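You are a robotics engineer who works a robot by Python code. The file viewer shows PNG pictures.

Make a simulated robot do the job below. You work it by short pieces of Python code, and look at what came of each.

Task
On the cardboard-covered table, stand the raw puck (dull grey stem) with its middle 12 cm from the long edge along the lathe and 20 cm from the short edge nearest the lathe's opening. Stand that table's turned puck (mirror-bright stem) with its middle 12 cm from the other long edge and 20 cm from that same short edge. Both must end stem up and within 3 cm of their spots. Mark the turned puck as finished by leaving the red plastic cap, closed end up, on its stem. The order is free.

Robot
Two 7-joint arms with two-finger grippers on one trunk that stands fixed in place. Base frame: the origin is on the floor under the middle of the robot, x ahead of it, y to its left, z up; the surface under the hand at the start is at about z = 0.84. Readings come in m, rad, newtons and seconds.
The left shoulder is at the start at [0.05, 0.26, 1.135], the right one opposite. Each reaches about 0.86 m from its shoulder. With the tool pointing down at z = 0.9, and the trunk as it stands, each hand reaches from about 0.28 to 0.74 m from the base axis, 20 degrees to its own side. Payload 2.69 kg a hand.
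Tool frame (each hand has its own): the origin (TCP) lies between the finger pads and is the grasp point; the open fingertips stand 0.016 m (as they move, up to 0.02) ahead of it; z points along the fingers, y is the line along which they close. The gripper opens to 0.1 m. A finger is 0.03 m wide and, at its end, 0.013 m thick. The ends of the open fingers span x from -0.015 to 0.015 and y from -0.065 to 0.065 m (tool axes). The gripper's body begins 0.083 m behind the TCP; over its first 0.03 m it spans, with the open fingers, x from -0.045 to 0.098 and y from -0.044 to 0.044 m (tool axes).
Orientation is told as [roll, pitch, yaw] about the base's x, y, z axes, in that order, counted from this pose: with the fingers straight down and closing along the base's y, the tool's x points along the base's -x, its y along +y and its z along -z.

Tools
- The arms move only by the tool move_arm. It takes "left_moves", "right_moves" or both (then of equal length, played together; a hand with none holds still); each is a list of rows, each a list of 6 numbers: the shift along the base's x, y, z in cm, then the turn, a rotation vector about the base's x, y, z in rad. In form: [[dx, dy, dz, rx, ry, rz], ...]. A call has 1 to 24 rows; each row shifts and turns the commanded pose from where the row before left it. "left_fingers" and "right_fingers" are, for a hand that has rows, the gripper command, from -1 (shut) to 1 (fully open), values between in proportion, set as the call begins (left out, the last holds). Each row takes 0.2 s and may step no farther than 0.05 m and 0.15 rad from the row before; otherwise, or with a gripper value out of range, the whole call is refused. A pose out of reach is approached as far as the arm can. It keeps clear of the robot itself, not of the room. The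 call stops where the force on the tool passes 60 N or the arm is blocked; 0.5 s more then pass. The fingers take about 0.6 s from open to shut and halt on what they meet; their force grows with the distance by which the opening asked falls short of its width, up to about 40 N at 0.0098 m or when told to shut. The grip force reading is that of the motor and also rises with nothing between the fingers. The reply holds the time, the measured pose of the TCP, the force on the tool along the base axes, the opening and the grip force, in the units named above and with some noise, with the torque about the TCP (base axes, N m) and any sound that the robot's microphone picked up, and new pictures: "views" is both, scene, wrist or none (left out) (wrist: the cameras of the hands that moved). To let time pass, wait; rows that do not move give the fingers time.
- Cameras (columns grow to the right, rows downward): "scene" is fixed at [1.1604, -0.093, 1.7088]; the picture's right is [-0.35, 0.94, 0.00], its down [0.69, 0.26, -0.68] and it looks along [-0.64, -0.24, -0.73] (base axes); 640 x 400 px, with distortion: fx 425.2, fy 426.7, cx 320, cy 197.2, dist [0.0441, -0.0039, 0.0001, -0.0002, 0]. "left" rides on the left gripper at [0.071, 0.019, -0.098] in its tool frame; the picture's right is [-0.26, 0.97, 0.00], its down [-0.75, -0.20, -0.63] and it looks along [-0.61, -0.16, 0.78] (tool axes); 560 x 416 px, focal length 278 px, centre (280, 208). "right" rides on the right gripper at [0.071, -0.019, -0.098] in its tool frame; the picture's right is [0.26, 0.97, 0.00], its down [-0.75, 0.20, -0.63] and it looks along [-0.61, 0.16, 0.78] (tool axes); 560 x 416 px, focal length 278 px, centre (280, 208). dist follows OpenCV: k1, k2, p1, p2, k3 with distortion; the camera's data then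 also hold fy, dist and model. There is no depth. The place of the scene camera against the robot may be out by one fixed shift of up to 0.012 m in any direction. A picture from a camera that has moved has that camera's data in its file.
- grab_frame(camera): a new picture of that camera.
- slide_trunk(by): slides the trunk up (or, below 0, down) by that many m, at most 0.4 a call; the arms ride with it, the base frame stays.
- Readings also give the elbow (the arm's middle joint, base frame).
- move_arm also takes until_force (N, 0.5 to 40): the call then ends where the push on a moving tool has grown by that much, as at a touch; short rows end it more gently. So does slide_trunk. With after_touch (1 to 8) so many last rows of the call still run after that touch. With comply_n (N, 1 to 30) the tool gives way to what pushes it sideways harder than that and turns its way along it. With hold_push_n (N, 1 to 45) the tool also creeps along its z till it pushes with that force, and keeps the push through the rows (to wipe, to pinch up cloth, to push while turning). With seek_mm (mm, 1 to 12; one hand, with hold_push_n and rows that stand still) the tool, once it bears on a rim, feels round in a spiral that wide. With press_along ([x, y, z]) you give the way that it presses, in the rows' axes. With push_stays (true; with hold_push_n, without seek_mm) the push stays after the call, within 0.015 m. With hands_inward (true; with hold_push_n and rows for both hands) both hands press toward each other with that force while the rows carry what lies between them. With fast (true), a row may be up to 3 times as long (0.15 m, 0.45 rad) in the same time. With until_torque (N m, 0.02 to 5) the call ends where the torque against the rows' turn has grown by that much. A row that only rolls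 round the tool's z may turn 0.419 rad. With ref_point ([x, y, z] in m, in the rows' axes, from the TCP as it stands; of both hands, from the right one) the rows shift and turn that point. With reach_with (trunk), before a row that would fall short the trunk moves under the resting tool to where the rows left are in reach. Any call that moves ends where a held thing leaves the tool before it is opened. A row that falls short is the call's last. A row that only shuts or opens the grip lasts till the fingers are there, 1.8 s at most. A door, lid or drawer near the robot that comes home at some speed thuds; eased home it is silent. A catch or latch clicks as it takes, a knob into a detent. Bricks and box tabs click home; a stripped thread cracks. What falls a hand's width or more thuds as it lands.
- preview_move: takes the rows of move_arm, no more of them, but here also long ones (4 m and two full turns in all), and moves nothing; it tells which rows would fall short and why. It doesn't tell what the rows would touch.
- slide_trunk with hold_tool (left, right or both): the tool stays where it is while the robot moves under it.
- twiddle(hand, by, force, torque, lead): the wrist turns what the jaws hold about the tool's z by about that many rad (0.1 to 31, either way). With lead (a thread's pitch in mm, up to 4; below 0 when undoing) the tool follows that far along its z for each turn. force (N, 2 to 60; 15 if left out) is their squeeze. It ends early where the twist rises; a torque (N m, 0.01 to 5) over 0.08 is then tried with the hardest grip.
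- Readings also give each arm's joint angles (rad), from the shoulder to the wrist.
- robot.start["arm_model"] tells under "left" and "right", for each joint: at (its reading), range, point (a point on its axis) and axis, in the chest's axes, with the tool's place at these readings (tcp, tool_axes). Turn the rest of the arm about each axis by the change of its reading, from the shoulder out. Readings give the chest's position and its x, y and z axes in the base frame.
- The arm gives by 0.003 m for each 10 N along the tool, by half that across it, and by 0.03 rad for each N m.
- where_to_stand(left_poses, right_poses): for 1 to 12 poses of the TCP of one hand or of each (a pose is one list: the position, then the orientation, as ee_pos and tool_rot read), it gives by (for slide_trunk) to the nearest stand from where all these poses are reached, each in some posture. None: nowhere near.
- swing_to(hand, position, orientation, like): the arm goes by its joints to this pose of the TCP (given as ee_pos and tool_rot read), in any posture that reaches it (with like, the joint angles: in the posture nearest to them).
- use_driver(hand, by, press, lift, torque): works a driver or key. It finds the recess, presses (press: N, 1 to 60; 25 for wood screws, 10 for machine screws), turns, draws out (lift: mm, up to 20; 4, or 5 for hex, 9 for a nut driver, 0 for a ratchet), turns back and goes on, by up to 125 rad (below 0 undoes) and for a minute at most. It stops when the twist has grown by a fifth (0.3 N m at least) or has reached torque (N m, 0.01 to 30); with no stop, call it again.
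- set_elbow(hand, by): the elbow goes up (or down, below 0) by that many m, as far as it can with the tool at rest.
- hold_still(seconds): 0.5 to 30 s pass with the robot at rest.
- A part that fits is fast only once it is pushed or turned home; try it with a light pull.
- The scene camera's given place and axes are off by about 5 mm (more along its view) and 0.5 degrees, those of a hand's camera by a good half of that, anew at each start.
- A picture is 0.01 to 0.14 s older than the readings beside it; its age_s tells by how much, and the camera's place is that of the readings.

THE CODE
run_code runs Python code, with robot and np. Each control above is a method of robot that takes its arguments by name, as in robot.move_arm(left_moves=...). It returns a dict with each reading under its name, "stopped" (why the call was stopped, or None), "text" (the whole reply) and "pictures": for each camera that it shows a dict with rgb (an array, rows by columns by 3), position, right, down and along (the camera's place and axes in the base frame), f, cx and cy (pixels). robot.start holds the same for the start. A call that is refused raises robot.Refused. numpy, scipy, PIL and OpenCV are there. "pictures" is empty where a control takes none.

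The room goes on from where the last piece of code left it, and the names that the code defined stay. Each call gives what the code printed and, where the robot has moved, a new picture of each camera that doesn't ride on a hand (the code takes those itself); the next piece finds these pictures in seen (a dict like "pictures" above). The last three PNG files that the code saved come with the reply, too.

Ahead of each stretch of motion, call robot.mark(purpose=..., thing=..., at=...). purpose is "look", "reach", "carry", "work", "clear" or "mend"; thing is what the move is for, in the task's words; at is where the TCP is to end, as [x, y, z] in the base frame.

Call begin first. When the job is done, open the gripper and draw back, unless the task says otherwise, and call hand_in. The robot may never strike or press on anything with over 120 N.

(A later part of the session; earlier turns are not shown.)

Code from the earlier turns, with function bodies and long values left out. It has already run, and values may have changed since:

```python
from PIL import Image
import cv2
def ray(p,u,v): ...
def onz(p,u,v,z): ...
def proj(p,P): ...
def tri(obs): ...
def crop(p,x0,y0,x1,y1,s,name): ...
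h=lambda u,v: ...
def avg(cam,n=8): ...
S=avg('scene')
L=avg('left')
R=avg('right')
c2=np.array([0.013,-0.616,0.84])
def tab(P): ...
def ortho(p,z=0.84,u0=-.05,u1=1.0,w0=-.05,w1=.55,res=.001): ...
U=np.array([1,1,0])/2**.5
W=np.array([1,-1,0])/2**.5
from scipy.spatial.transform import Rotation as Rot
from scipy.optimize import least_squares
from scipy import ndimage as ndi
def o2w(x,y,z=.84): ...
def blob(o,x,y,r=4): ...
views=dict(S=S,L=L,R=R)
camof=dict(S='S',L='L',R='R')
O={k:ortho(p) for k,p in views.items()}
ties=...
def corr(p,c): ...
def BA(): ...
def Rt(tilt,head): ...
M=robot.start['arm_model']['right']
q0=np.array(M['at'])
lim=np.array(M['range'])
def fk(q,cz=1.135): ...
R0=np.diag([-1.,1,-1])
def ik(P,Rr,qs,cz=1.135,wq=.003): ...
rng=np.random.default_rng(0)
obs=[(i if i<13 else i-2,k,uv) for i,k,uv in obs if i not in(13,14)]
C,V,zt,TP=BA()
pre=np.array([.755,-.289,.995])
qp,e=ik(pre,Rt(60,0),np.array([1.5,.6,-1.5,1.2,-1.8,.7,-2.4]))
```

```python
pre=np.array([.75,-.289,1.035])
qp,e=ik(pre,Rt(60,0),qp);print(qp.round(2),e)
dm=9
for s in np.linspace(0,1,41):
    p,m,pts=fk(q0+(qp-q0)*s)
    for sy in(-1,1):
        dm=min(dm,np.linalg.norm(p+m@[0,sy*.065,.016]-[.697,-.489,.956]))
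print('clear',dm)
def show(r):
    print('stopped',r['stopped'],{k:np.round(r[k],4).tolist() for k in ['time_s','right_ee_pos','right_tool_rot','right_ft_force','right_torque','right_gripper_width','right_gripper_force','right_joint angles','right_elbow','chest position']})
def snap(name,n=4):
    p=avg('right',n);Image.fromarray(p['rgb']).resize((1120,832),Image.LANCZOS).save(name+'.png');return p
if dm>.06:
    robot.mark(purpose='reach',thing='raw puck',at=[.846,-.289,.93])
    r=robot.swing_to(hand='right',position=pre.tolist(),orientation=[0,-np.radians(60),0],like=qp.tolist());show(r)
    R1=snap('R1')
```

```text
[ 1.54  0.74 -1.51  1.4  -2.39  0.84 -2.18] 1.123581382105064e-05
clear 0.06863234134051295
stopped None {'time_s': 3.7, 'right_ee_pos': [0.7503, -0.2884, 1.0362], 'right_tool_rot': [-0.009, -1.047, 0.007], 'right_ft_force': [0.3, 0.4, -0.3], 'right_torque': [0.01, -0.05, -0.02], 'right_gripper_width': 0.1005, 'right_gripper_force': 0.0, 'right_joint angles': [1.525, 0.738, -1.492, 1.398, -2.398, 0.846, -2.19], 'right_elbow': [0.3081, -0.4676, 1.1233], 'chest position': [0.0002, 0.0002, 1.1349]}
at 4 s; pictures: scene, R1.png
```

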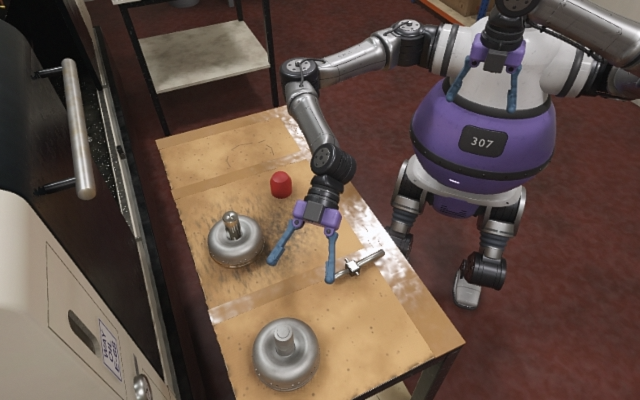

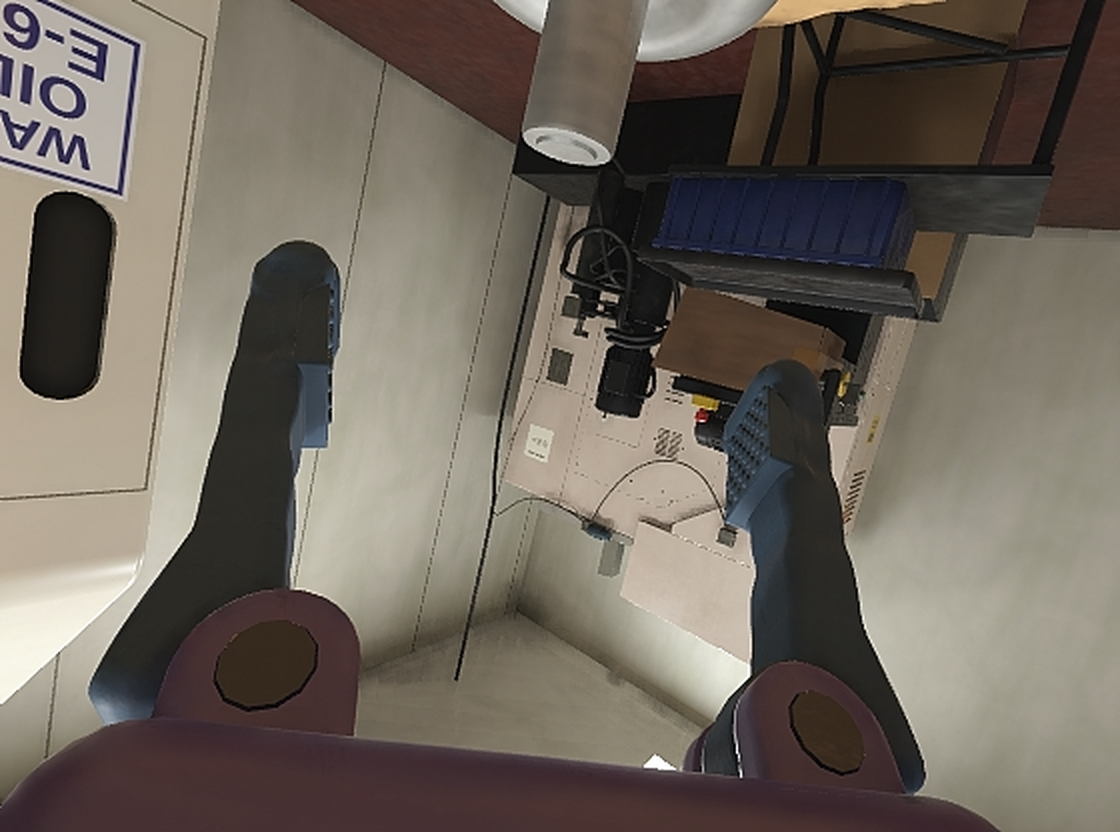

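```python
print(r['text'])
S1=avg('scene');L1=avg('left')
S1c=corr(S1,C['S']);R1c=corr(R1,C['R']);L1c=corr(L1,C['L'])
print('raw top',tri([(V['S'],*h(567,664)),(V['L'],*h(467,611)),(V['R'],*h(496,673)),(R1c,*h(567,146))]))
print(proj(R1c,[.8465,-.2885,.9512])*2+.5)
print(np.linalg.norm(onz(R1c,*h(523,136),.951)-onz(R1c,*h(611,156),.951)))
crop(S1,180,150,400,400,5,'a.png')
Image.fromarray(L1['rgb']).resize((1120,832),Image.LANCZOS).save('b.png')
Image.fromarray(ortho(S1)).save('c.png')
```

```text
time_s: 3.7
left_ee_pos: [0.3733, -0.0505, 1.2184]
left_tool_rot: [0.0, 0.0, 0.001]
left_ft_force: [-0.7, -1.8, -0.7]
left_torque: [0.03, 0.0, -0.03]
left_gripper_width: 0.1001
left_gripper_force: 0.1
left_joint angles: [2.091, 0.014, -1.297, 1.351, -1.093, 1.922, -1.642]
left_elbow: [0.3345, 0.2444, 1.3013]
right_ee_pos: [0.7503, -0.2884, 1.0362]
right_tool_rot: [-0.009, -1.047, 0.007]
right_ft_force: [0.3, 0.4, -0.3]
right_torque: [0.01, -0.05, -0.02]
right_gripper_width: 0.1005
right_gripper_force: 0.0
right_joint angles: [1.525, 0.738, -1.492, 1.398, -2.398, 0.846, -2.19]
right_elbow: [0.3081, -0.4676, 1.1233]
trunk travel left (down, up): [-0.193, 0.13]
chest position: [0.0002, 0.0002, 1.1349]
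chest axes: [[1.0, 0.0, -0.0001], [0.0, 1.0, 0.0001], [0.0001, -0.0001, 1.0]]
raw top (array([ 0.8467, -0.289 ,  0.9514]), [0.0008, 0.0014, 0.0015, 0.0015])
[[572.49659906 145.4743527 ]]
0.03460047754719131
at 4 s; pictures: a.png, b.png, c.png
```

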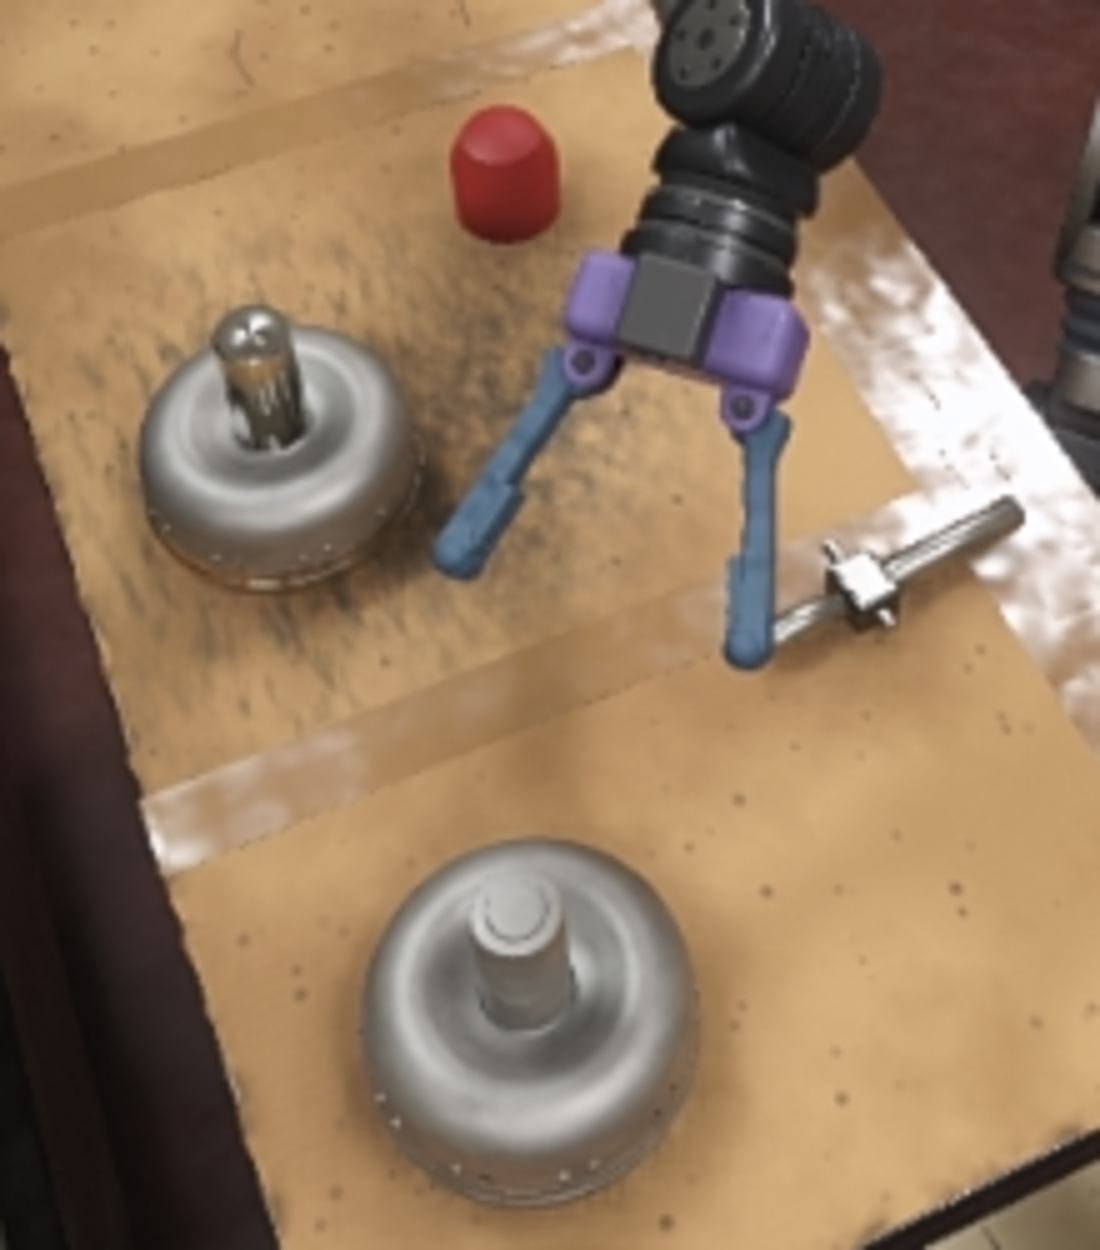

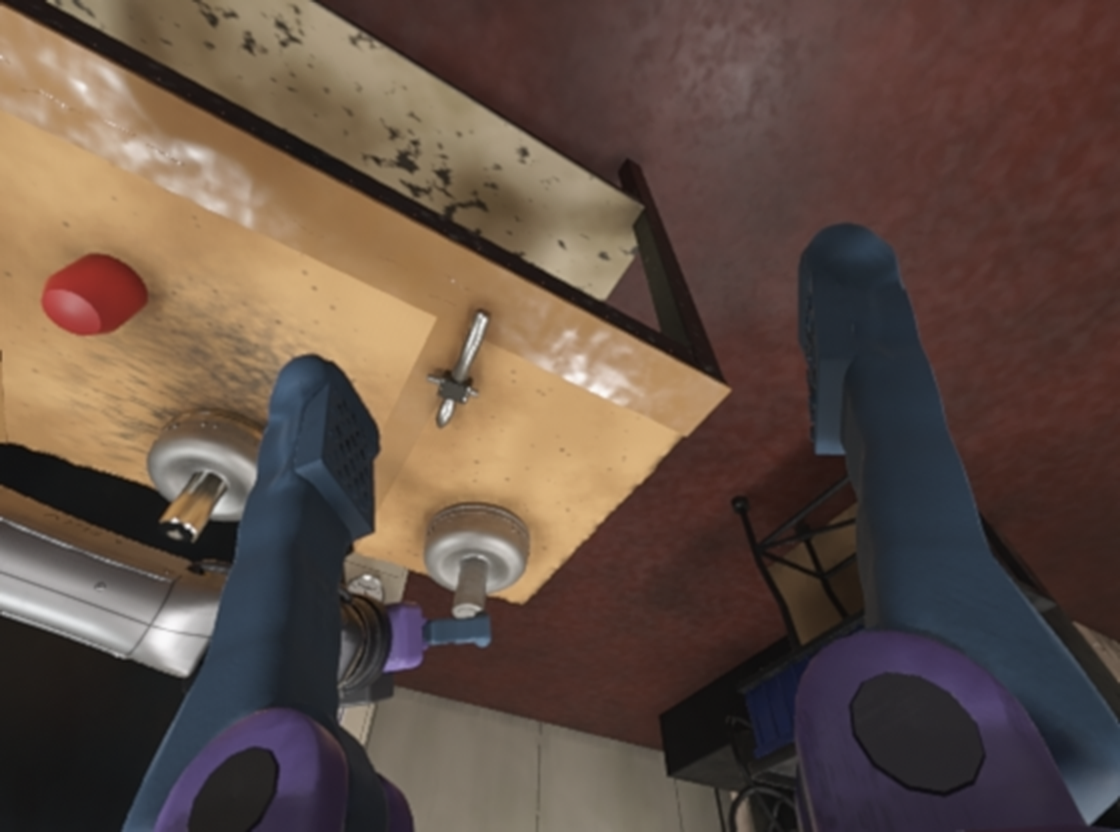

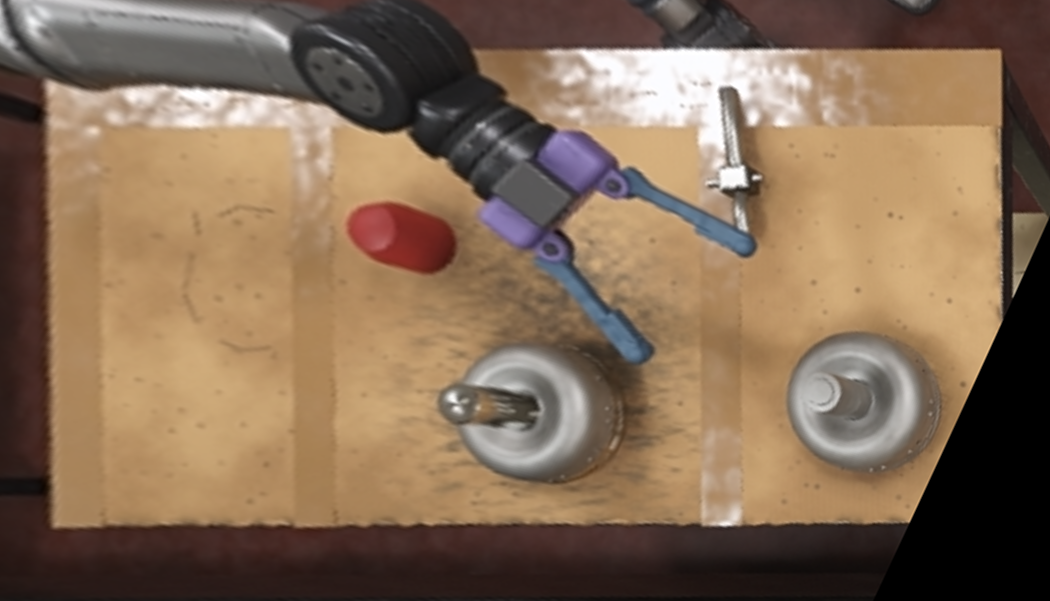

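```python
from scipy.interpolate import BSpline
from scipy.spatial.transform import Slerp
print('turned top',tri([(S1c,180+253/5-.4,150+332/5-.4),(L1c,*h(178,531))]))
cmd=dict(p=pre.copy(),R=Rt(60,0))
def rows(ctrl,R1,n,p0=None,Ra=None,rs=(0,1)):
    p0=cmd['p'] if p0 is None else p0;Ra=cmd['R'] if Ra is None else Ra
    c=np.vstack([p0]+[np.array(x,float) for x in ctrl]);k=min(2,len(c)-1)
    sp=BSpline(np.r_[[0]*k,np.linspace(0,1,len(c)-k+1),[1]*k],c,k)
    t=np.linspace(0,1,600);P=sp(t);s=np.r_[0,np.cumsum(np.linalg.norm(np.diff(P,axis=0),axis=1))];s/=s[-1]
    a=np.linspace(0,1,n+1);e=(1-np.cos(np.pi*a))/2
    Q=np.stack([np.interp(e,s,P[:,i]) for i in range(3)],1)
    f=np.clip((e-rs[0])/(rs[1]-rs[0]),0,1)
    Rs=Slerp([0,1],Rot.concatenate([Ra,R1]))(f)
    return [[*((Q[i+1]-Q[i])*100).tolist(),*(Rs[i+1]*Rs[i].inv()).as_rotvec().tolist()] for i in range(n)]
def go(rw,**kw):
    r=robot.move_arm(right_moves=rw,**kw)
    for x in rw:
        cmd['p']=cmd['p']+np.array(x[:3])/100;cmd['R']=Rot.from_rotvec(x[3:])*cmd['R']
    show(r)
    for l in r['text'].split('\n'):
        if not l.startswith(('left_','right_','time_s','trunk travel','chest')):print('>>',l)
    return r
Z=[0.]*6
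g=np.array([.8467,-.2902,.929])
a=rows([[.785,-.290,.965],g],Rt(60,0),8)
b=rows([g+[0,0,.15],[.64,-.52,1.085],[.41,-.727,1.06],[.41,-.727,.94]],Rt(60,-50),16,p0=g)
pv=robot.preview_move(right_moves=a+b)['text'];print(pv)
if 'short' not in pv or 'no row' in pv.lower():
    r=go(a,right_fingers=.6)
    R2=snap('R2')
```

```text
turned top (array([ 0.6326, -0.5168,  0.9532]), [0.0001, 0.0001])
every row is in reach
stopped None {'time_s': 5.8, 'right_ee_pos': [0.8467, -0.2906, 0.9303], 'right_tool_rot': [-0.009, -1.047, 0.008], 'right_ft_force': [0.0, 0.5, 0.0], 'right_torque': [0.02, 0.01, -0.07], 'right_gripper_width': 0.0799, 'right_gripper_force': 0.0, 'right_joint angles': [1.396, 0.374, -1.532, 0.66, -2.234, 0.468, -2.466], 'right_elbow': [0.3613, -0.3599, 1.081], 'chest position': [0.0001, 0.0004, 1.1348]}
>> right joints allow a turn about the tool's z of: [5.934, -0.698]
at 6 s; pictures: scene, R2.png
```

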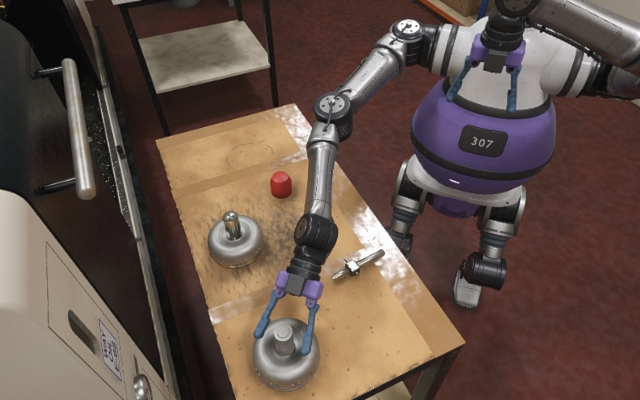

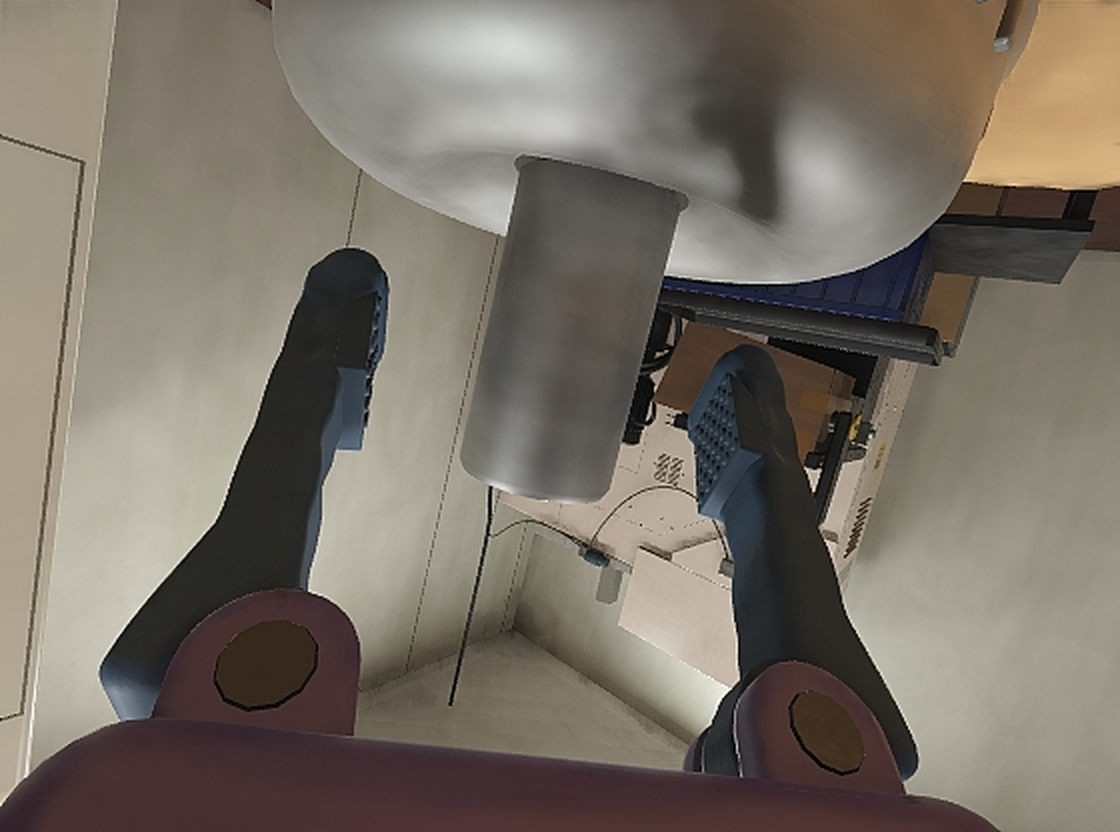

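```python
R2c=corr(R2,C['R'])
print('tcp px',proj(R2c,r['right_ee_pos'])*2)
o,d1=ray(R2c,*h(481,350));o,d2=ray(R2c,*h(636,380))
a1,a2=np.arctan2(d1[1],d1[0]),np.arctan2(d2[1],d2[0]);D=.0173/np.sin(abs(a2-a1)/2);am=(a1+a2)/2
st=o[:2]+D*np.array([np.cos(am),np.sin(am)]);print('stem',st)
if np.linalg.norm(st-np.array(r['right_ee_pos'][:2]))<.005:
    r=go([Z],right_fingers=-1)
    if .028<r['right_gripper_width']<.04:
        robot.mark(purpose='carry',thing='raw puck',at=[.41,-.727,.93])
        r=go([[0,0,.5,0,0,0],[0,0,1,0,0,0],[0,0,1,0,0,0]])
        R3=snap('R3')
```

```text
tcp px [[551.68973073 386.71572313]]
stem [ 0.84394106 -0.29072666]
stopped None {'time_s': 6.5, 'right_ee_pos': [0.8466, -0.2905, 0.9302], 'right_tool_rot': [-0.008, -1.046, 0.011], 'right_ft_force': [-0.1, -0.3, -0.1], 'right_torque': [0.03, 0.02, -0.02], 'right_gripper_width': 0.0343, 'right_gripper_force': 39.2, 'right_joint angles': [1.396, 0.374, -1.532, 0.66, -2.232, 0.468, -2.468], 'right_elbow': [0.3613, -0.3599, 1.081], 'chest position': [0.0001, 0.0003, 1.1348]}
>> right joints allow a turn about the tool's z of: [5.934, -0.698]
stopped None {'time_s': 8.1, 'right_ee_pos': [0.8466, -0.2913, 0.9557], 'right_tool_rot': [-0.009, -1.045, 0.011], 'right_ft_force': [-0.3, 0.2, -6.8], 'right_torque': [0.01, 0.03, -0.03], 'right_gripper_width': 0.0343, 'right_gripper_force': 39.7, 'right_joint angles': [1.435, 0.391, -1.529, 0.696, -2.208, 0.511, -2.485], 'right_elbow': [0.3637, -0.3692, 1.0919], 'chest position': [0.0016, -0.0, 1.1342]}
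>> right joints allow a turn about the tool's z of: [5.934, -0.698]
at 8 s; pictures: scene, R3.png
```

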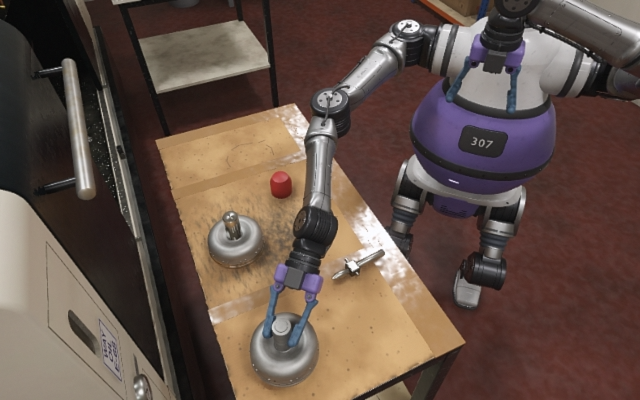

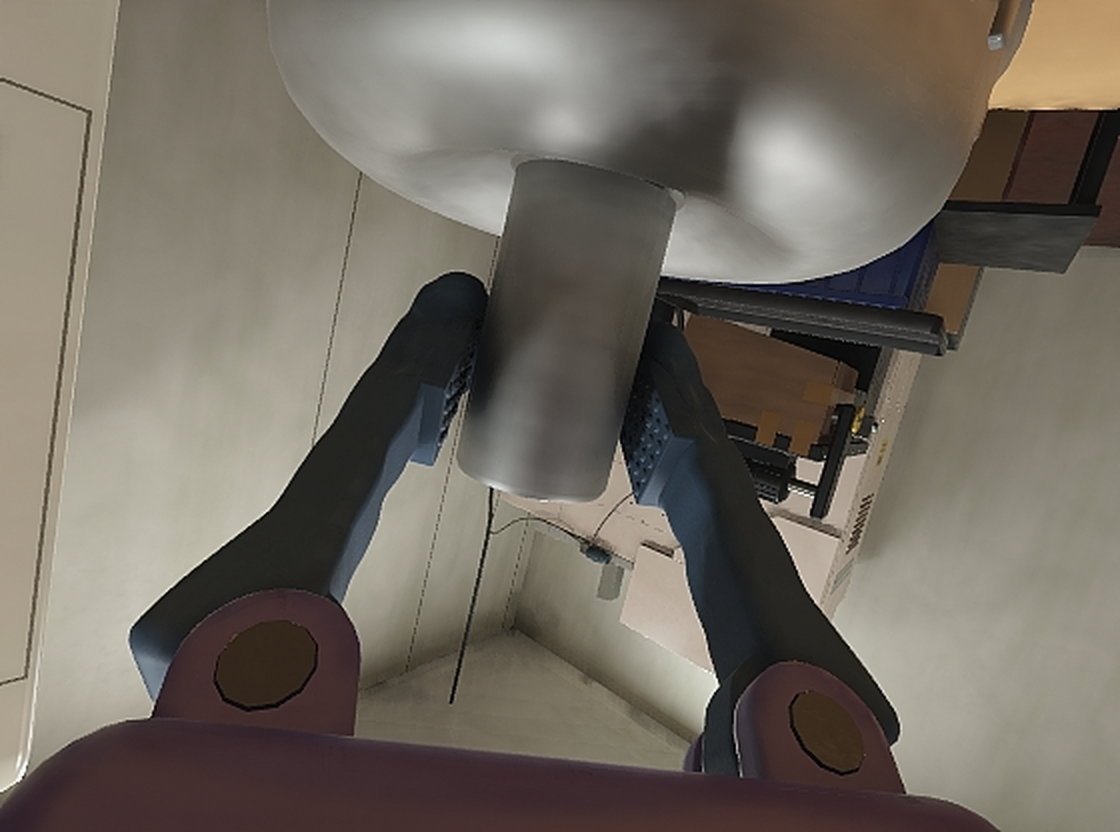

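```python
cs={n:onz(V['S'],*proj(S,o2w(*xy))[0],zt) for n,xy in dict(c2=(46,49),c1=(52,526),c3=(1002,50),e=(900,523)).items()}
print({k:v.round(4) for k,v in cs.items()})
spot_raw=cs['c1']+.2*U-.12*W;spot_t=cs['c2']+.2*U+.12*W;print(spot_raw,spot_t)
x,y=spot_raw[:2]
b=rows([[.835,-.30,1.085],[.64,-.51,1.10],[x,y,1.085],[x,y,.938]],Rt(60,-45),19)
P=cmd['p']+np.cumsum(np.array(b)[:,:3],0)/100
for p in P:print(p.round(3),round(np.linalg.norm(p[:2]-[.6326,-.5168]),3),round(p[2]-.092-.954,3))
print(np.linalg.norm(np.array(b)[:,:3],axis=1).max())
b=rows([[.835,-.30,1.085],[.64,-.51,1.10],[x,y,1.085],[x,y,.938]],Rt(60,-45),24)
print(np.linalg.norm(np.array(b)[:,:3],axis=1).max())
print(robot.preview_move(right_moves=b)['text'])
```

```text
{'c2': array([ 0.0165, -0.6201,  0.8384]), 'c1': array([ 0.3551, -0.9533,  0.8384]), 'c3': array([0.6885, 0.0527, 0.8384]), 'e': array([ 0.9504, -0.3544,  0.8384])}
[ 0.411688   -0.72699063  0.83837737] [ 0.24275744 -0.5635171   0.83837737]
[ 0.846 -0.291  0.959] 0.311 -0.087
[ 0.844 -0.292  0.975] 0.308 -0.071
[ 0.839 -0.298  1.   ] 0.301 -0.046
[ 0.828 -0.309  1.031] 0.285 -0.015
[ 0.806 -0.331  1.062] 0.254 0.016
[ 0.775 -0.365  1.084] 0.208 0.038
[ 0.737 -0.406  1.093] 0.152 0.047
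[ 0.695 -0.451  1.095] 0.091 0.049
[ 0.65  -0.496  1.096] 0.027 0.05
[ 0.604 -0.542  1.096] 0.038 0.05
[ 0.559 -0.587  1.094] 0.102 0.048
[ 0.514 -0.629  1.091] 0.163 0.045
[ 0.474 -0.668  1.079] 0.219 0.033
[ 0.443 -0.698  1.053] 0.262 0.007
[ 0.424 -0.716  1.018] 0.289 -0.028
[ 0.415 -0.724  0.985] 0.3 -0.061
[ 0.412 -0.726  0.959] 0.304 -0.087
[ 0.412 -0.727  0.943] 0.305 -0.103
[ 0.412 -0.727  0.938] 0.305 -0.108
6.47816834157331
5.119800750228547
every row is in reach
at 8 s; pictures: scene
```

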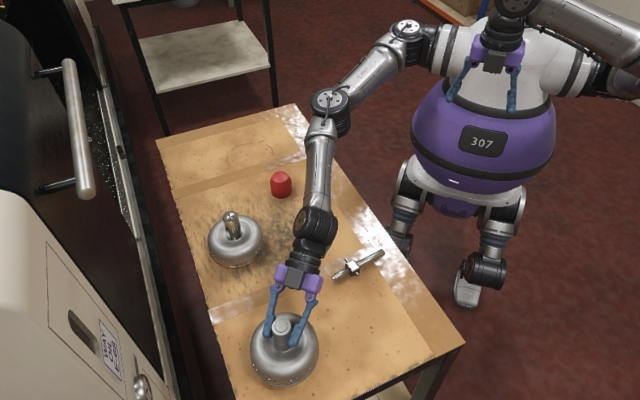

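```python
def rows(ctrl,R1,n,p0=None,Ra=None,rs=(0,1)):
    p0=cmd['p'] if p0 is None else p0;Ra=cmd['R'] if Ra is None else Ra
    c=np.vstack([p0]+[np.array(x,float) for x in ctrl]);k=min(2,len(c)-1)
    sp=BSpline(np.r_[[0]*k,np.linspace(0,1,len(c)-k+1),[1]*k],c,k)
    t=np.linspace(0,1,600);P=sp(t);s=np.r_[0,np.cumsum(np.linalg.norm(np.diff(P,axis=0),axis=1))];s/=s[-1]
    a=(np.arange(n)+.5)/n;v=np.sin(np.pi/2*np.clip(np.minimum(a,1-a)/.3,0,1));e=np.r_[0,np.cumsum(v)];e/=e[-1]
    Q=np.stack([np.interp(e,s,P[:,i]) for i in range(3)],1)
    f=np.clip((e-rs[0])/(rs[1]-rs[0]),0,1)
    Rs=Slerp([0,1],Rot.concatenate([Ra,R1]))(f)
    return [[*((Q[i+1]-Q[i])*100).tolist(),*(Rs[i+1]*Rs[i].inv()).as_rotvec().tolist()] for i in range(n)]
b=rows([[.835,-.30,1.085],[.64,-.51,1.095],[x,y,1.08],[x,y,.938]],Rt(60,-45),24)
r=go(b)
if r['stopped'] is None:
    r=go([[0,0,-.3,0,0,0]]*2+[[0,0,-.15,0,0,0]]*5,until_force=5)
snap('R4');
```

```text
stopped None {'time_s': 13.2, 'right_ee_pos': [0.4117, -0.7279, 0.9392], 'right_tool_rot': [0.004, -1.047, -0.789], 'right_ft_force': [0.5, -0.7, -8.7], 'right_torque': [0.01, 0.01, 0.02], 'right_gripper_width': 0.0338, 'right_gripper_force': 39.7, 'right_joint angles': [1.595, 1.85, -1.871, 1.84, -2.74, 0.764, -1.735], 'right_elbow': [-0.0214, -0.5835, 1.1281], 'chest position': [0.0011, -0.0008, 1.1347]}
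>> right joints allow a turn about the tool's z of: [5.585, -1.396]
stopped stopped in row 6 (right hand): the force on the tool changed by as much as was asked; the commanded pose now lies on the row's line, as far along as the tool got {'time_s': 15.0, 'right_ee_pos': [0.4144, -0.7268, 0.9325], 'right_tool_rot': [-0.005, -1.046, -0.78], 'right_ft_force': [-0.2, 0.8, -4.9], 'right_torque': [-0.04, 0.01, 0.0], 'right_gripper_width': 0.0338, 'right_gripper_force': 39.9, 'right_joint angles': [1.587, 1.838, -1.887, 1.833, -2.768, 0.759, -1.703], 'right_elbow': [-0.0191, -0.5818, 1.1278], 'chest position': [0.001, -0.0003, 1.1346]}
>> right joints allow a turn about the tool's z of: [5.585, -1.396]
>> stopped in row 6 (right hand): the force on the tool changed by as much as was asked; the commanded pose now lies on the row's line, as far along as the tool got
at 15 s; pictures: scene, R4.png
```

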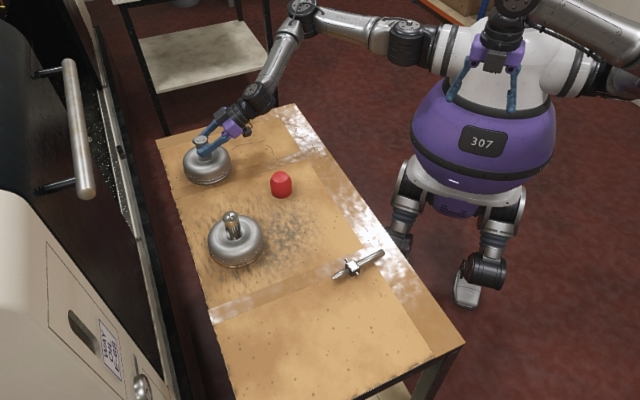

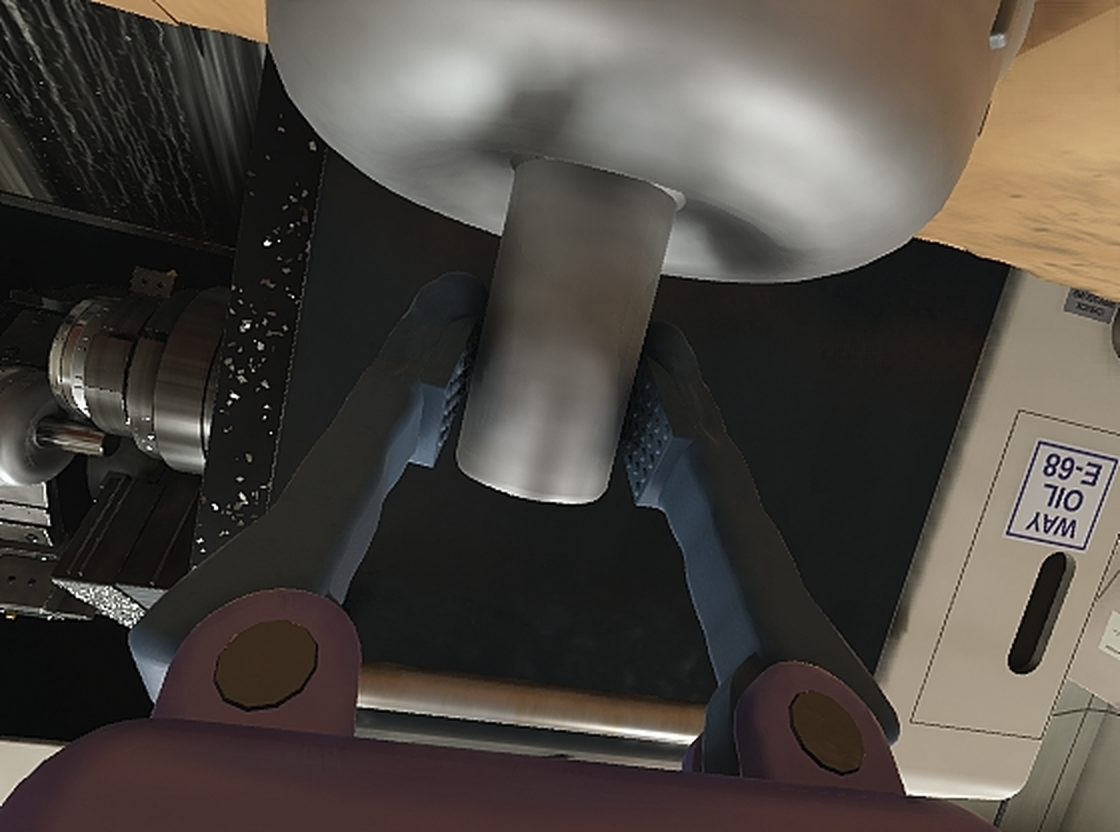

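```python
cmd['p']=np.array([x,y,.930])
T=np.array([.6326,-.5168,.93]);xt,yt=spot_t[:2]
def tz(R):return R.apply([0,0,-1])
for tilt,h1,h2 in[(15,-24,-24),(20,-24,-24),(20,-24,-45),(20,-10,0)]:
    Rg=Rt(tilt,h1);pre=T-.085*tz(Rg)
    a=rows([[x-.02,y+.02,1.02],pre],Rg,11,rs=(.12,1))
    b=rows([T],Rg,1,p0=pre,Ra=Rg)
    c=rows([T+[0,0,.1],[xt,yt,1.03],[xt,yt,.93]],Rt(tilt,h2),11,p0=T,Ra=Rg)
    print(tilt,h1,h2,robot.preview_move(right_moves=a+b+c)['text'])
```

```text
15 -24 -24 every row is in reach
20 -24 -24 every row is in reach
20 -24 -45 every row is in reach
20 -10 0 right hand would fall short: row 21, 22, 23 (row 21: joint 7 at its end (1 is at the shoulder); short by 0.049 m and 0.035 rad; another posture of the arm reaches the last pose; with reach_with the robot looks for a place from which the rows are in reach)
at 15 s; pictures: scene
```

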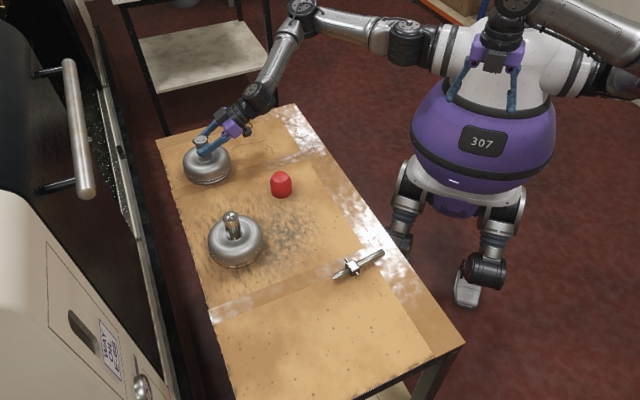

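```python
Rg=Rt(15,-32);pre=T-.085*tz(Rg)
a=rows([[x-.02,y+.02,1.0],[x+.03,y+.05,1.025],pre],Rg,12,rs=(.12,1))
b=rows([T],Rg,1,p0=pre,Ra=Rg)
c=rows([T+[0,0,.1],[xt,yt,1.03],[xt,yt,.93]],Rt(15,-45),10,p0=T,Ra=Rg)
pv=robot.preview_move(right_moves=a+b+c)['text'];print(pv)
if pv.startswith('every'):
    robot.mark(purpose='clear',thing='raw puck',at=[x,y,.93])
    r=go([[0,0,-.1,0,0,0],Z],right_fingers=.7)
    if r['right_gripper_width']>.07:
        robot.mark(purpose='reach',thing='turned puck',at=T.tolist())
        r=go(a)
        R5=snap('R5')
```

```text
every row is in reach
stopped None {'time_s': 16.8, 'right_ee_pos': [0.4134, -0.7271, 0.9292], 'right_tool_rot': [-0.003, -1.048, -0.779], 'right_ft_force': [0.4, 1.4, -0.1], 'right_torque': [0.0, 0.0, -0.02], 'right_gripper_width': 0.0848, 'right_gripper_force': 0.0, 'right_joint angles': [1.583, 1.836, -1.895, 1.827, -2.78, 0.752, -1.688], 'right_elbow': [-0.0183, -0.5818, 1.129], 'chest position': [0.001, 0.0002, 1.1348]}
>> right joints allow a turn about the tool's z of: [5.585, -1.571]
stopped None {'time_s': 19.6, 'right_ee_pos': [0.6154, -0.5072, 1.0105], 'right_tool_rot': [0.0, -0.264, -0.558], 'right_ft_force': [-0.7, 0.2, 0.6], 'right_torque': [0.02, -0.04, 0.01], 'right_gripper_width': 0.0848, 'right_gripper_force': 0.0, 'right_joint angles': [1.663, 0.955, -1.487, 1.14, -1.768, 1.543, -2.41], 'right_elbow': [0.2562, -0.5158, 1.1546], 'chest position': [0.001, 0.0002, 1.1343]}
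>> right joints allow a turn about the tool's z of: [5.411, -0.524]
at 20 s; pictures: scene, R5.png
```

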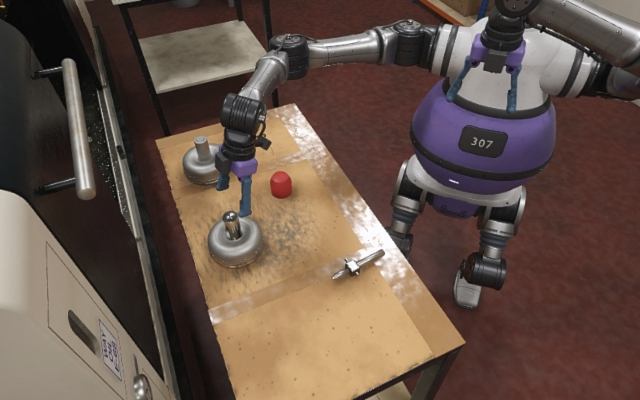

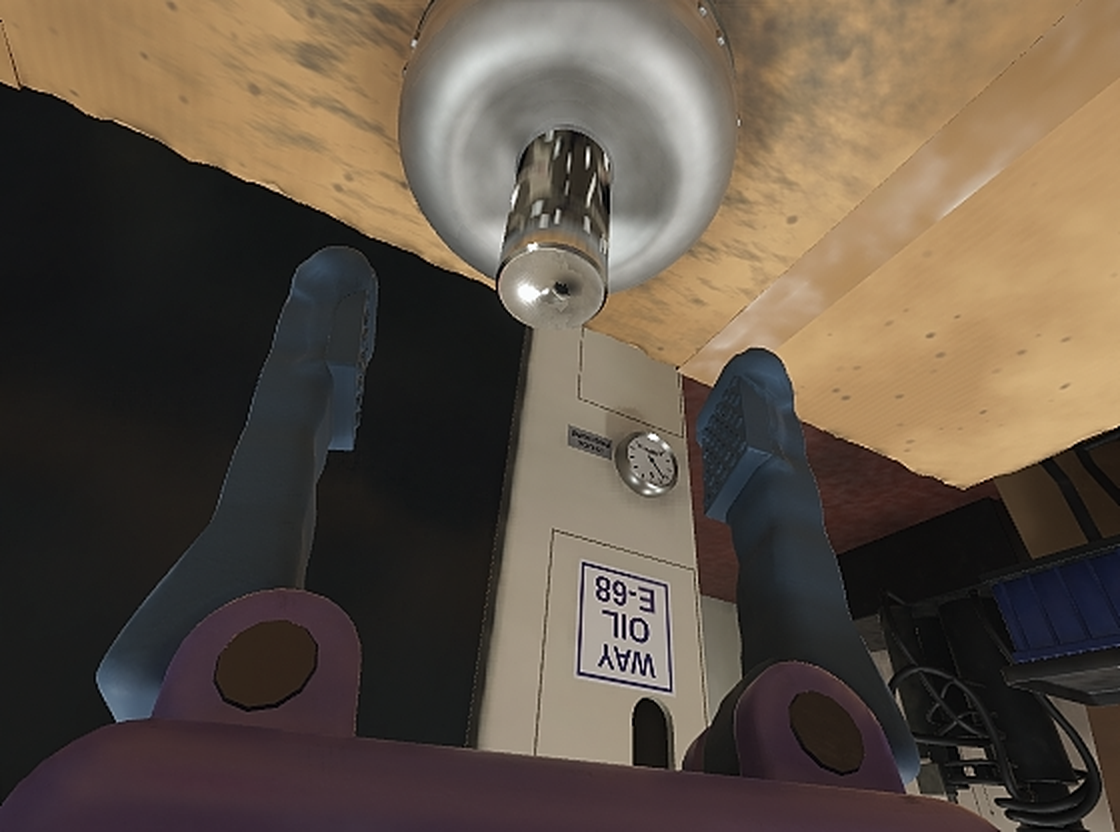

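```python
R5c=corr(R5,C['R'])
Tt,e=tri([(S1c,180+253/5-.4,150+332/5-.4),(L1c,*h(178,531)),(R5c,*h(551,289))]);print(Tt,e,onz(R5c,*h(551,289),.952),onz(R5,*h(551,289),.952))
print('dia',np.linalg.norm(onz(R5c,*h(496,280),.950)-onz(R5c,*h(607,292),.950)))
print(cmd['p'],r['right_ee_pos'])
if max(e)<.003:
    cmd['p']=np.array(r['right_ee_pos'])
    G=np.r_[(Tt[:2]+onz(R5c,*h(551,289),.952)[:2])/2,.93]
    r=go(rows([G],Rg,5))
    if r['stopped'] is None:
        r=go([Z],right_fingers=-1)
    R6=snap('R6')
```

```text
[ 0.6321 -0.5172  0.9526] [0.0001, 0.0008, 0.0008] [ 0.63164263 -0.51740853  0.952     ] [ 0.633329   -0.52062557  0.952     ]
dia 0.035977517501438225
[ 0.61394327 -0.50514198  1.0111037 ] [0.6154, -0.5072, 1.0105]
stopped None {'time_s': 21.0, 'right_ee_pos': [0.6291, -0.5129, 0.929], 'right_tool_rot': [-0.002, -0.264, -0.557], 'right_ft_force': [-0.4, -0.6, 0.4], 'right_torque': [0.0, 0.0, -0.02], 'right_gripper_width': 0.0848, 'right_gripper_force': 0.1, 'right_joint angles': [1.524, 0.922, -1.506, 1.063, -1.78, 1.381, -2.428], 'right_elbow': [0.2669, -0.5115, 1.1238], 'chest position': [0.001, 0.0002, 1.1343]}
>> right joints allow a turn about the tool's z of: [5.411, -0.524]
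stopped None {'time_s': 22.3, 'right_ee_pos': [0.6322, -0.5144, 0.9302], 'right_tool_rot': [-0.001, -0.264, -0.558], 'right_ft_force': [-0.7, -0.9, 0.9], 'right_torque': [-0.01, 0.0, 0.0], 'right_gripper_width': 0.0362, 'right_gripper_force': 39.1, 'right_joint angles': [1.522, 0.922, -1.506, 1.061, -1.782, 1.379, -2.428], 'right_elbow': [0.2669, -0.5115, 1.1238], 'chest position': [0.001, 0.0002, 1.1343]}
>> right joints allow a turn about the tool's z of: [5.411, -0.524]
at 22 s; pictures: scene, R6.png
```

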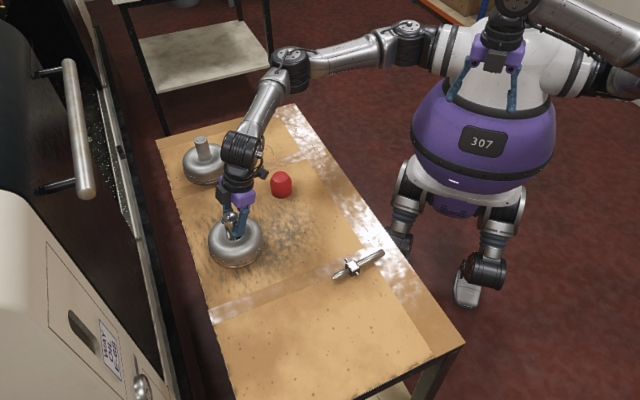

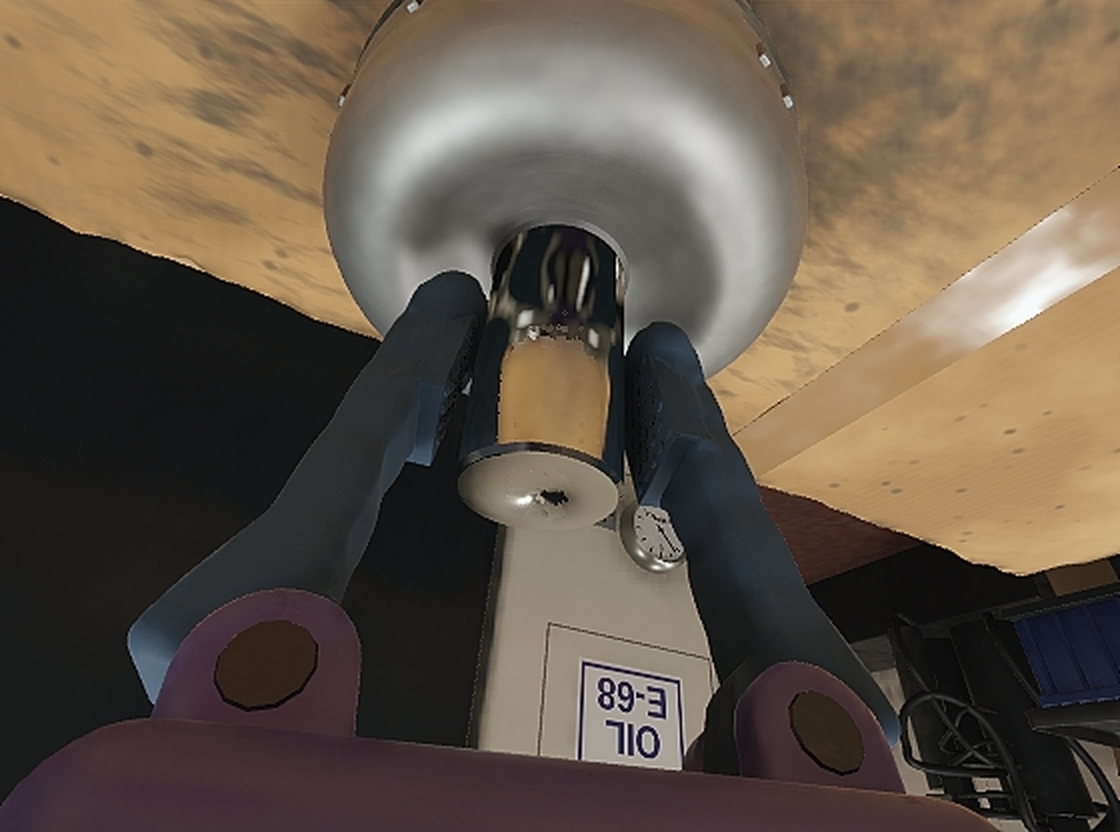

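```python
cmd['p']=np.array([.6305,-.515,.9305])
Rp=Rt(15,-45)
c=rows([[.632,-.515,1.035],[xt,yt,1.035],[xt,yt,.939]],Rp,17,rs=(.1,.9))
pv=robot.preview_move(right_moves=c+[[0,0,-1,0,0,0]])['text'];print(pv)
if pv.startswith('every'):
    robot.mark(purpose='carry',thing='turned puck',at=[xt,yt,.93])
    r=go(c)
    if r['stopped'] is None:
        r=go([[0,0,-.3,0,0,0]]*2+[[0,0,-.15,0,0,0]]*5,until_force=5)
    R7=snap('R7')
```

```text
every row is in reach
stopped None {'time_s': 26.2, 'right_ee_pos': [0.2441, -0.5622, 0.938], 'right_tool_rot': [0.004, -0.265, -0.788], 'right_ft_force': [-0.2, -0.5, -8.0], 'right_torque': [0.04, 0.04, 0.0], 'right_gripper_width': 0.0362, 'right_gripper_force': 39.7, 'right_joint angles': [1.712, 2.154, -1.649, 2.283, -1.813, 1.491, -2.222], 'right_elbow': [-0.1106, -0.5442, 1.1123], 'chest position': [-0.0002, 0.0003, 1.1349]}
>> right joints allow a turn about the tool's z of: [5.411, -0.698]
stopped stopped in row 7 (right hand): the force on the tool changed by as much as was asked; the commanded pose now lies on the row's line, as far along as the tool got {'time_s': 28.2, 'right_ee_pos': [0.2444, -0.5634, 0.93], 'right_tool_rot': [-0.003, -0.264, -0.787], 'right_ft_force': [0.8, -0.1, -5.9], 'right_torque': [-0.09, 0.07, 0.05], 'right_gripper_width': 0.0362, 'right_gripper_force': 39.8, 'right_joint angles': [1.696, 2.154, -1.672, 2.279, -1.833, 1.457, -2.218], 'right_elbow': [-0.1149, -0.546, 1.1104], 'chest position': [-0.0002, 0.0004, 1.1348]}
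>> right joints allow a turn about the tool's z of: [5.411, -0.698]
>> stopped in row 7 (right hand): the force on the tool changed by as much as was asked; the commanded pose now lies on the row's line, as far along as the tool got
at 28 s; pictures: scene, R7.png
```

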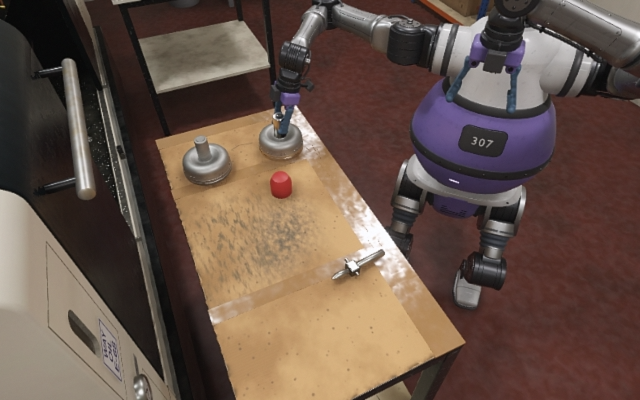

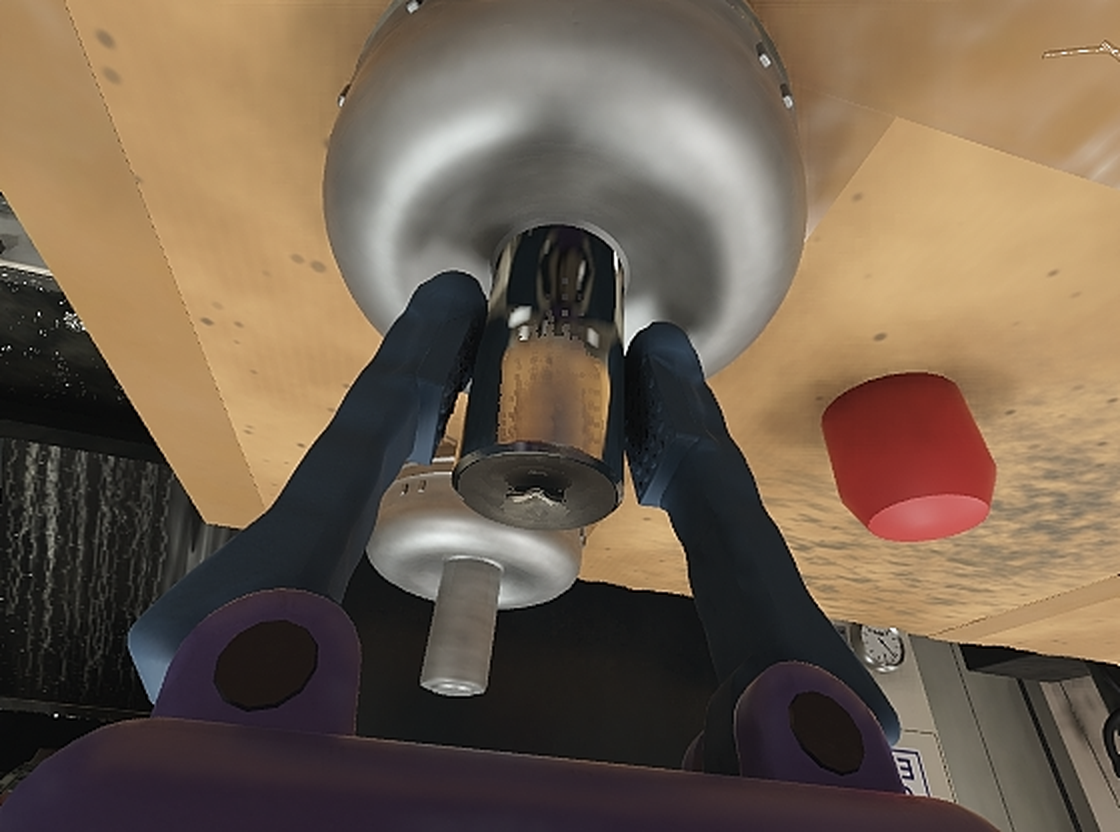

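```python
R7c=corr(R7,C['R']);S2=avg('scene');S2c=corr(S2,C['S']);L2=avg('left');L2c=corr(L2,C['L'])
for n,uv in dict(c1=(206,524),short=(2,192),long1=(590,580),long2=(930,633)).items():print(n,tab(onz(R7c,*h(*uv),zt)))
print({k:tab(v) for k,v in cs.items()})
print('raw',tab(onz(R7c,*h(454,687),.9514)),'turned',onz(R7c,*h(537,491),.9526),tab(onz(R7c,*h(537,491),.9526)))
def redc(p,s=4):
    im=cv2.resize(p['rgb'],None,fx=s,fy=s,interpolation=cv2.INTER_CUBIC).astype(float)
    m=((im[...,0]>1.75*im[...,1])&(im[...,0]>65)&(im[...,0]-im[...,1]>48)).astype(np.uint8)
    n,lab,st,ce=cv2.connectedComponentsWithStats(m)
    return lab,s
def contour(p,P):
    lab,s=redc(p);u,v=((proj(p,P)[0]+.5)*s).astype(int)
    c=max(cv2.findContours((lab==lab[v,u]).astype(np.uint8),cv2.RETR_EXTERNAL,cv2.CHAIN_APPROX_NONE)[0],key=len)[:,0]
    return (c+.5)/s-.5
ang=np.linspace(0,2*np.pi,48,endpoint=False);DIR=np.stack([np.cos(ang),np.sin(ang)])
def capmodel(x):
    cx,cy,z0,r0,r1,h1,r2,h2=x;t=np.linspace(0,2*np.pi,90)
    return np.vstack([np.c_[cx+rr*np.cos(t),cy+rr*np.sin(t),np.full(90,z0+hh)] for rr,hh in[(r0,0),(r1,h1),(r2,h2)]])
vs=[R7c,S2c,V['L']];cts=[contour(p,[.418,-.4886,.87]) for p in vs]
def f(x):return np.concatenate([(proj(p,capmodel(x))@DIR).max(0)-(c@DIR).max(0) for p,c in zip(vs,cts)]+[[(x[2]-zt)*3000]])
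s=least_squares(f,[.418,-.4886,zt,.027,.028,.043,.02,.055],x_scale=.001,loss='soft_l1');capx=s.x;print(s.x.round(4),np.std(s.fun))
Image.fromarray(L2['rgb']).resize((1120,832),Image.LANCZOS).save('b.png')
crop(R7,390,170,520,290,7,'a.png')
```

```text
c1 [0.003 0.484 0.838]
short [0.003 0.19  0.838]
long1 [0.311 0.471 0.838]
long2 [0.643 0.465 0.838]
{'c2': array([-0.   ,  0.005,  0.838]), 'c1': array([0.003, 0.48 , 0.838]), 'c3': array([0.95 , 0.005, 0.838]), 'e': array([0.848, 0.478, 0.838])}
raw [0.205 0.362 0.951] turned [ 0.243811   -0.56552736  0.9526    ] [0.199 0.128 0.953]
[ 0.4188 -0.4889  0.8384  0.0294  0.0298  0.0389  0.0228  0.055 ] 0.6771530039231365
at 28 s; pictures: b.png, a.png
```

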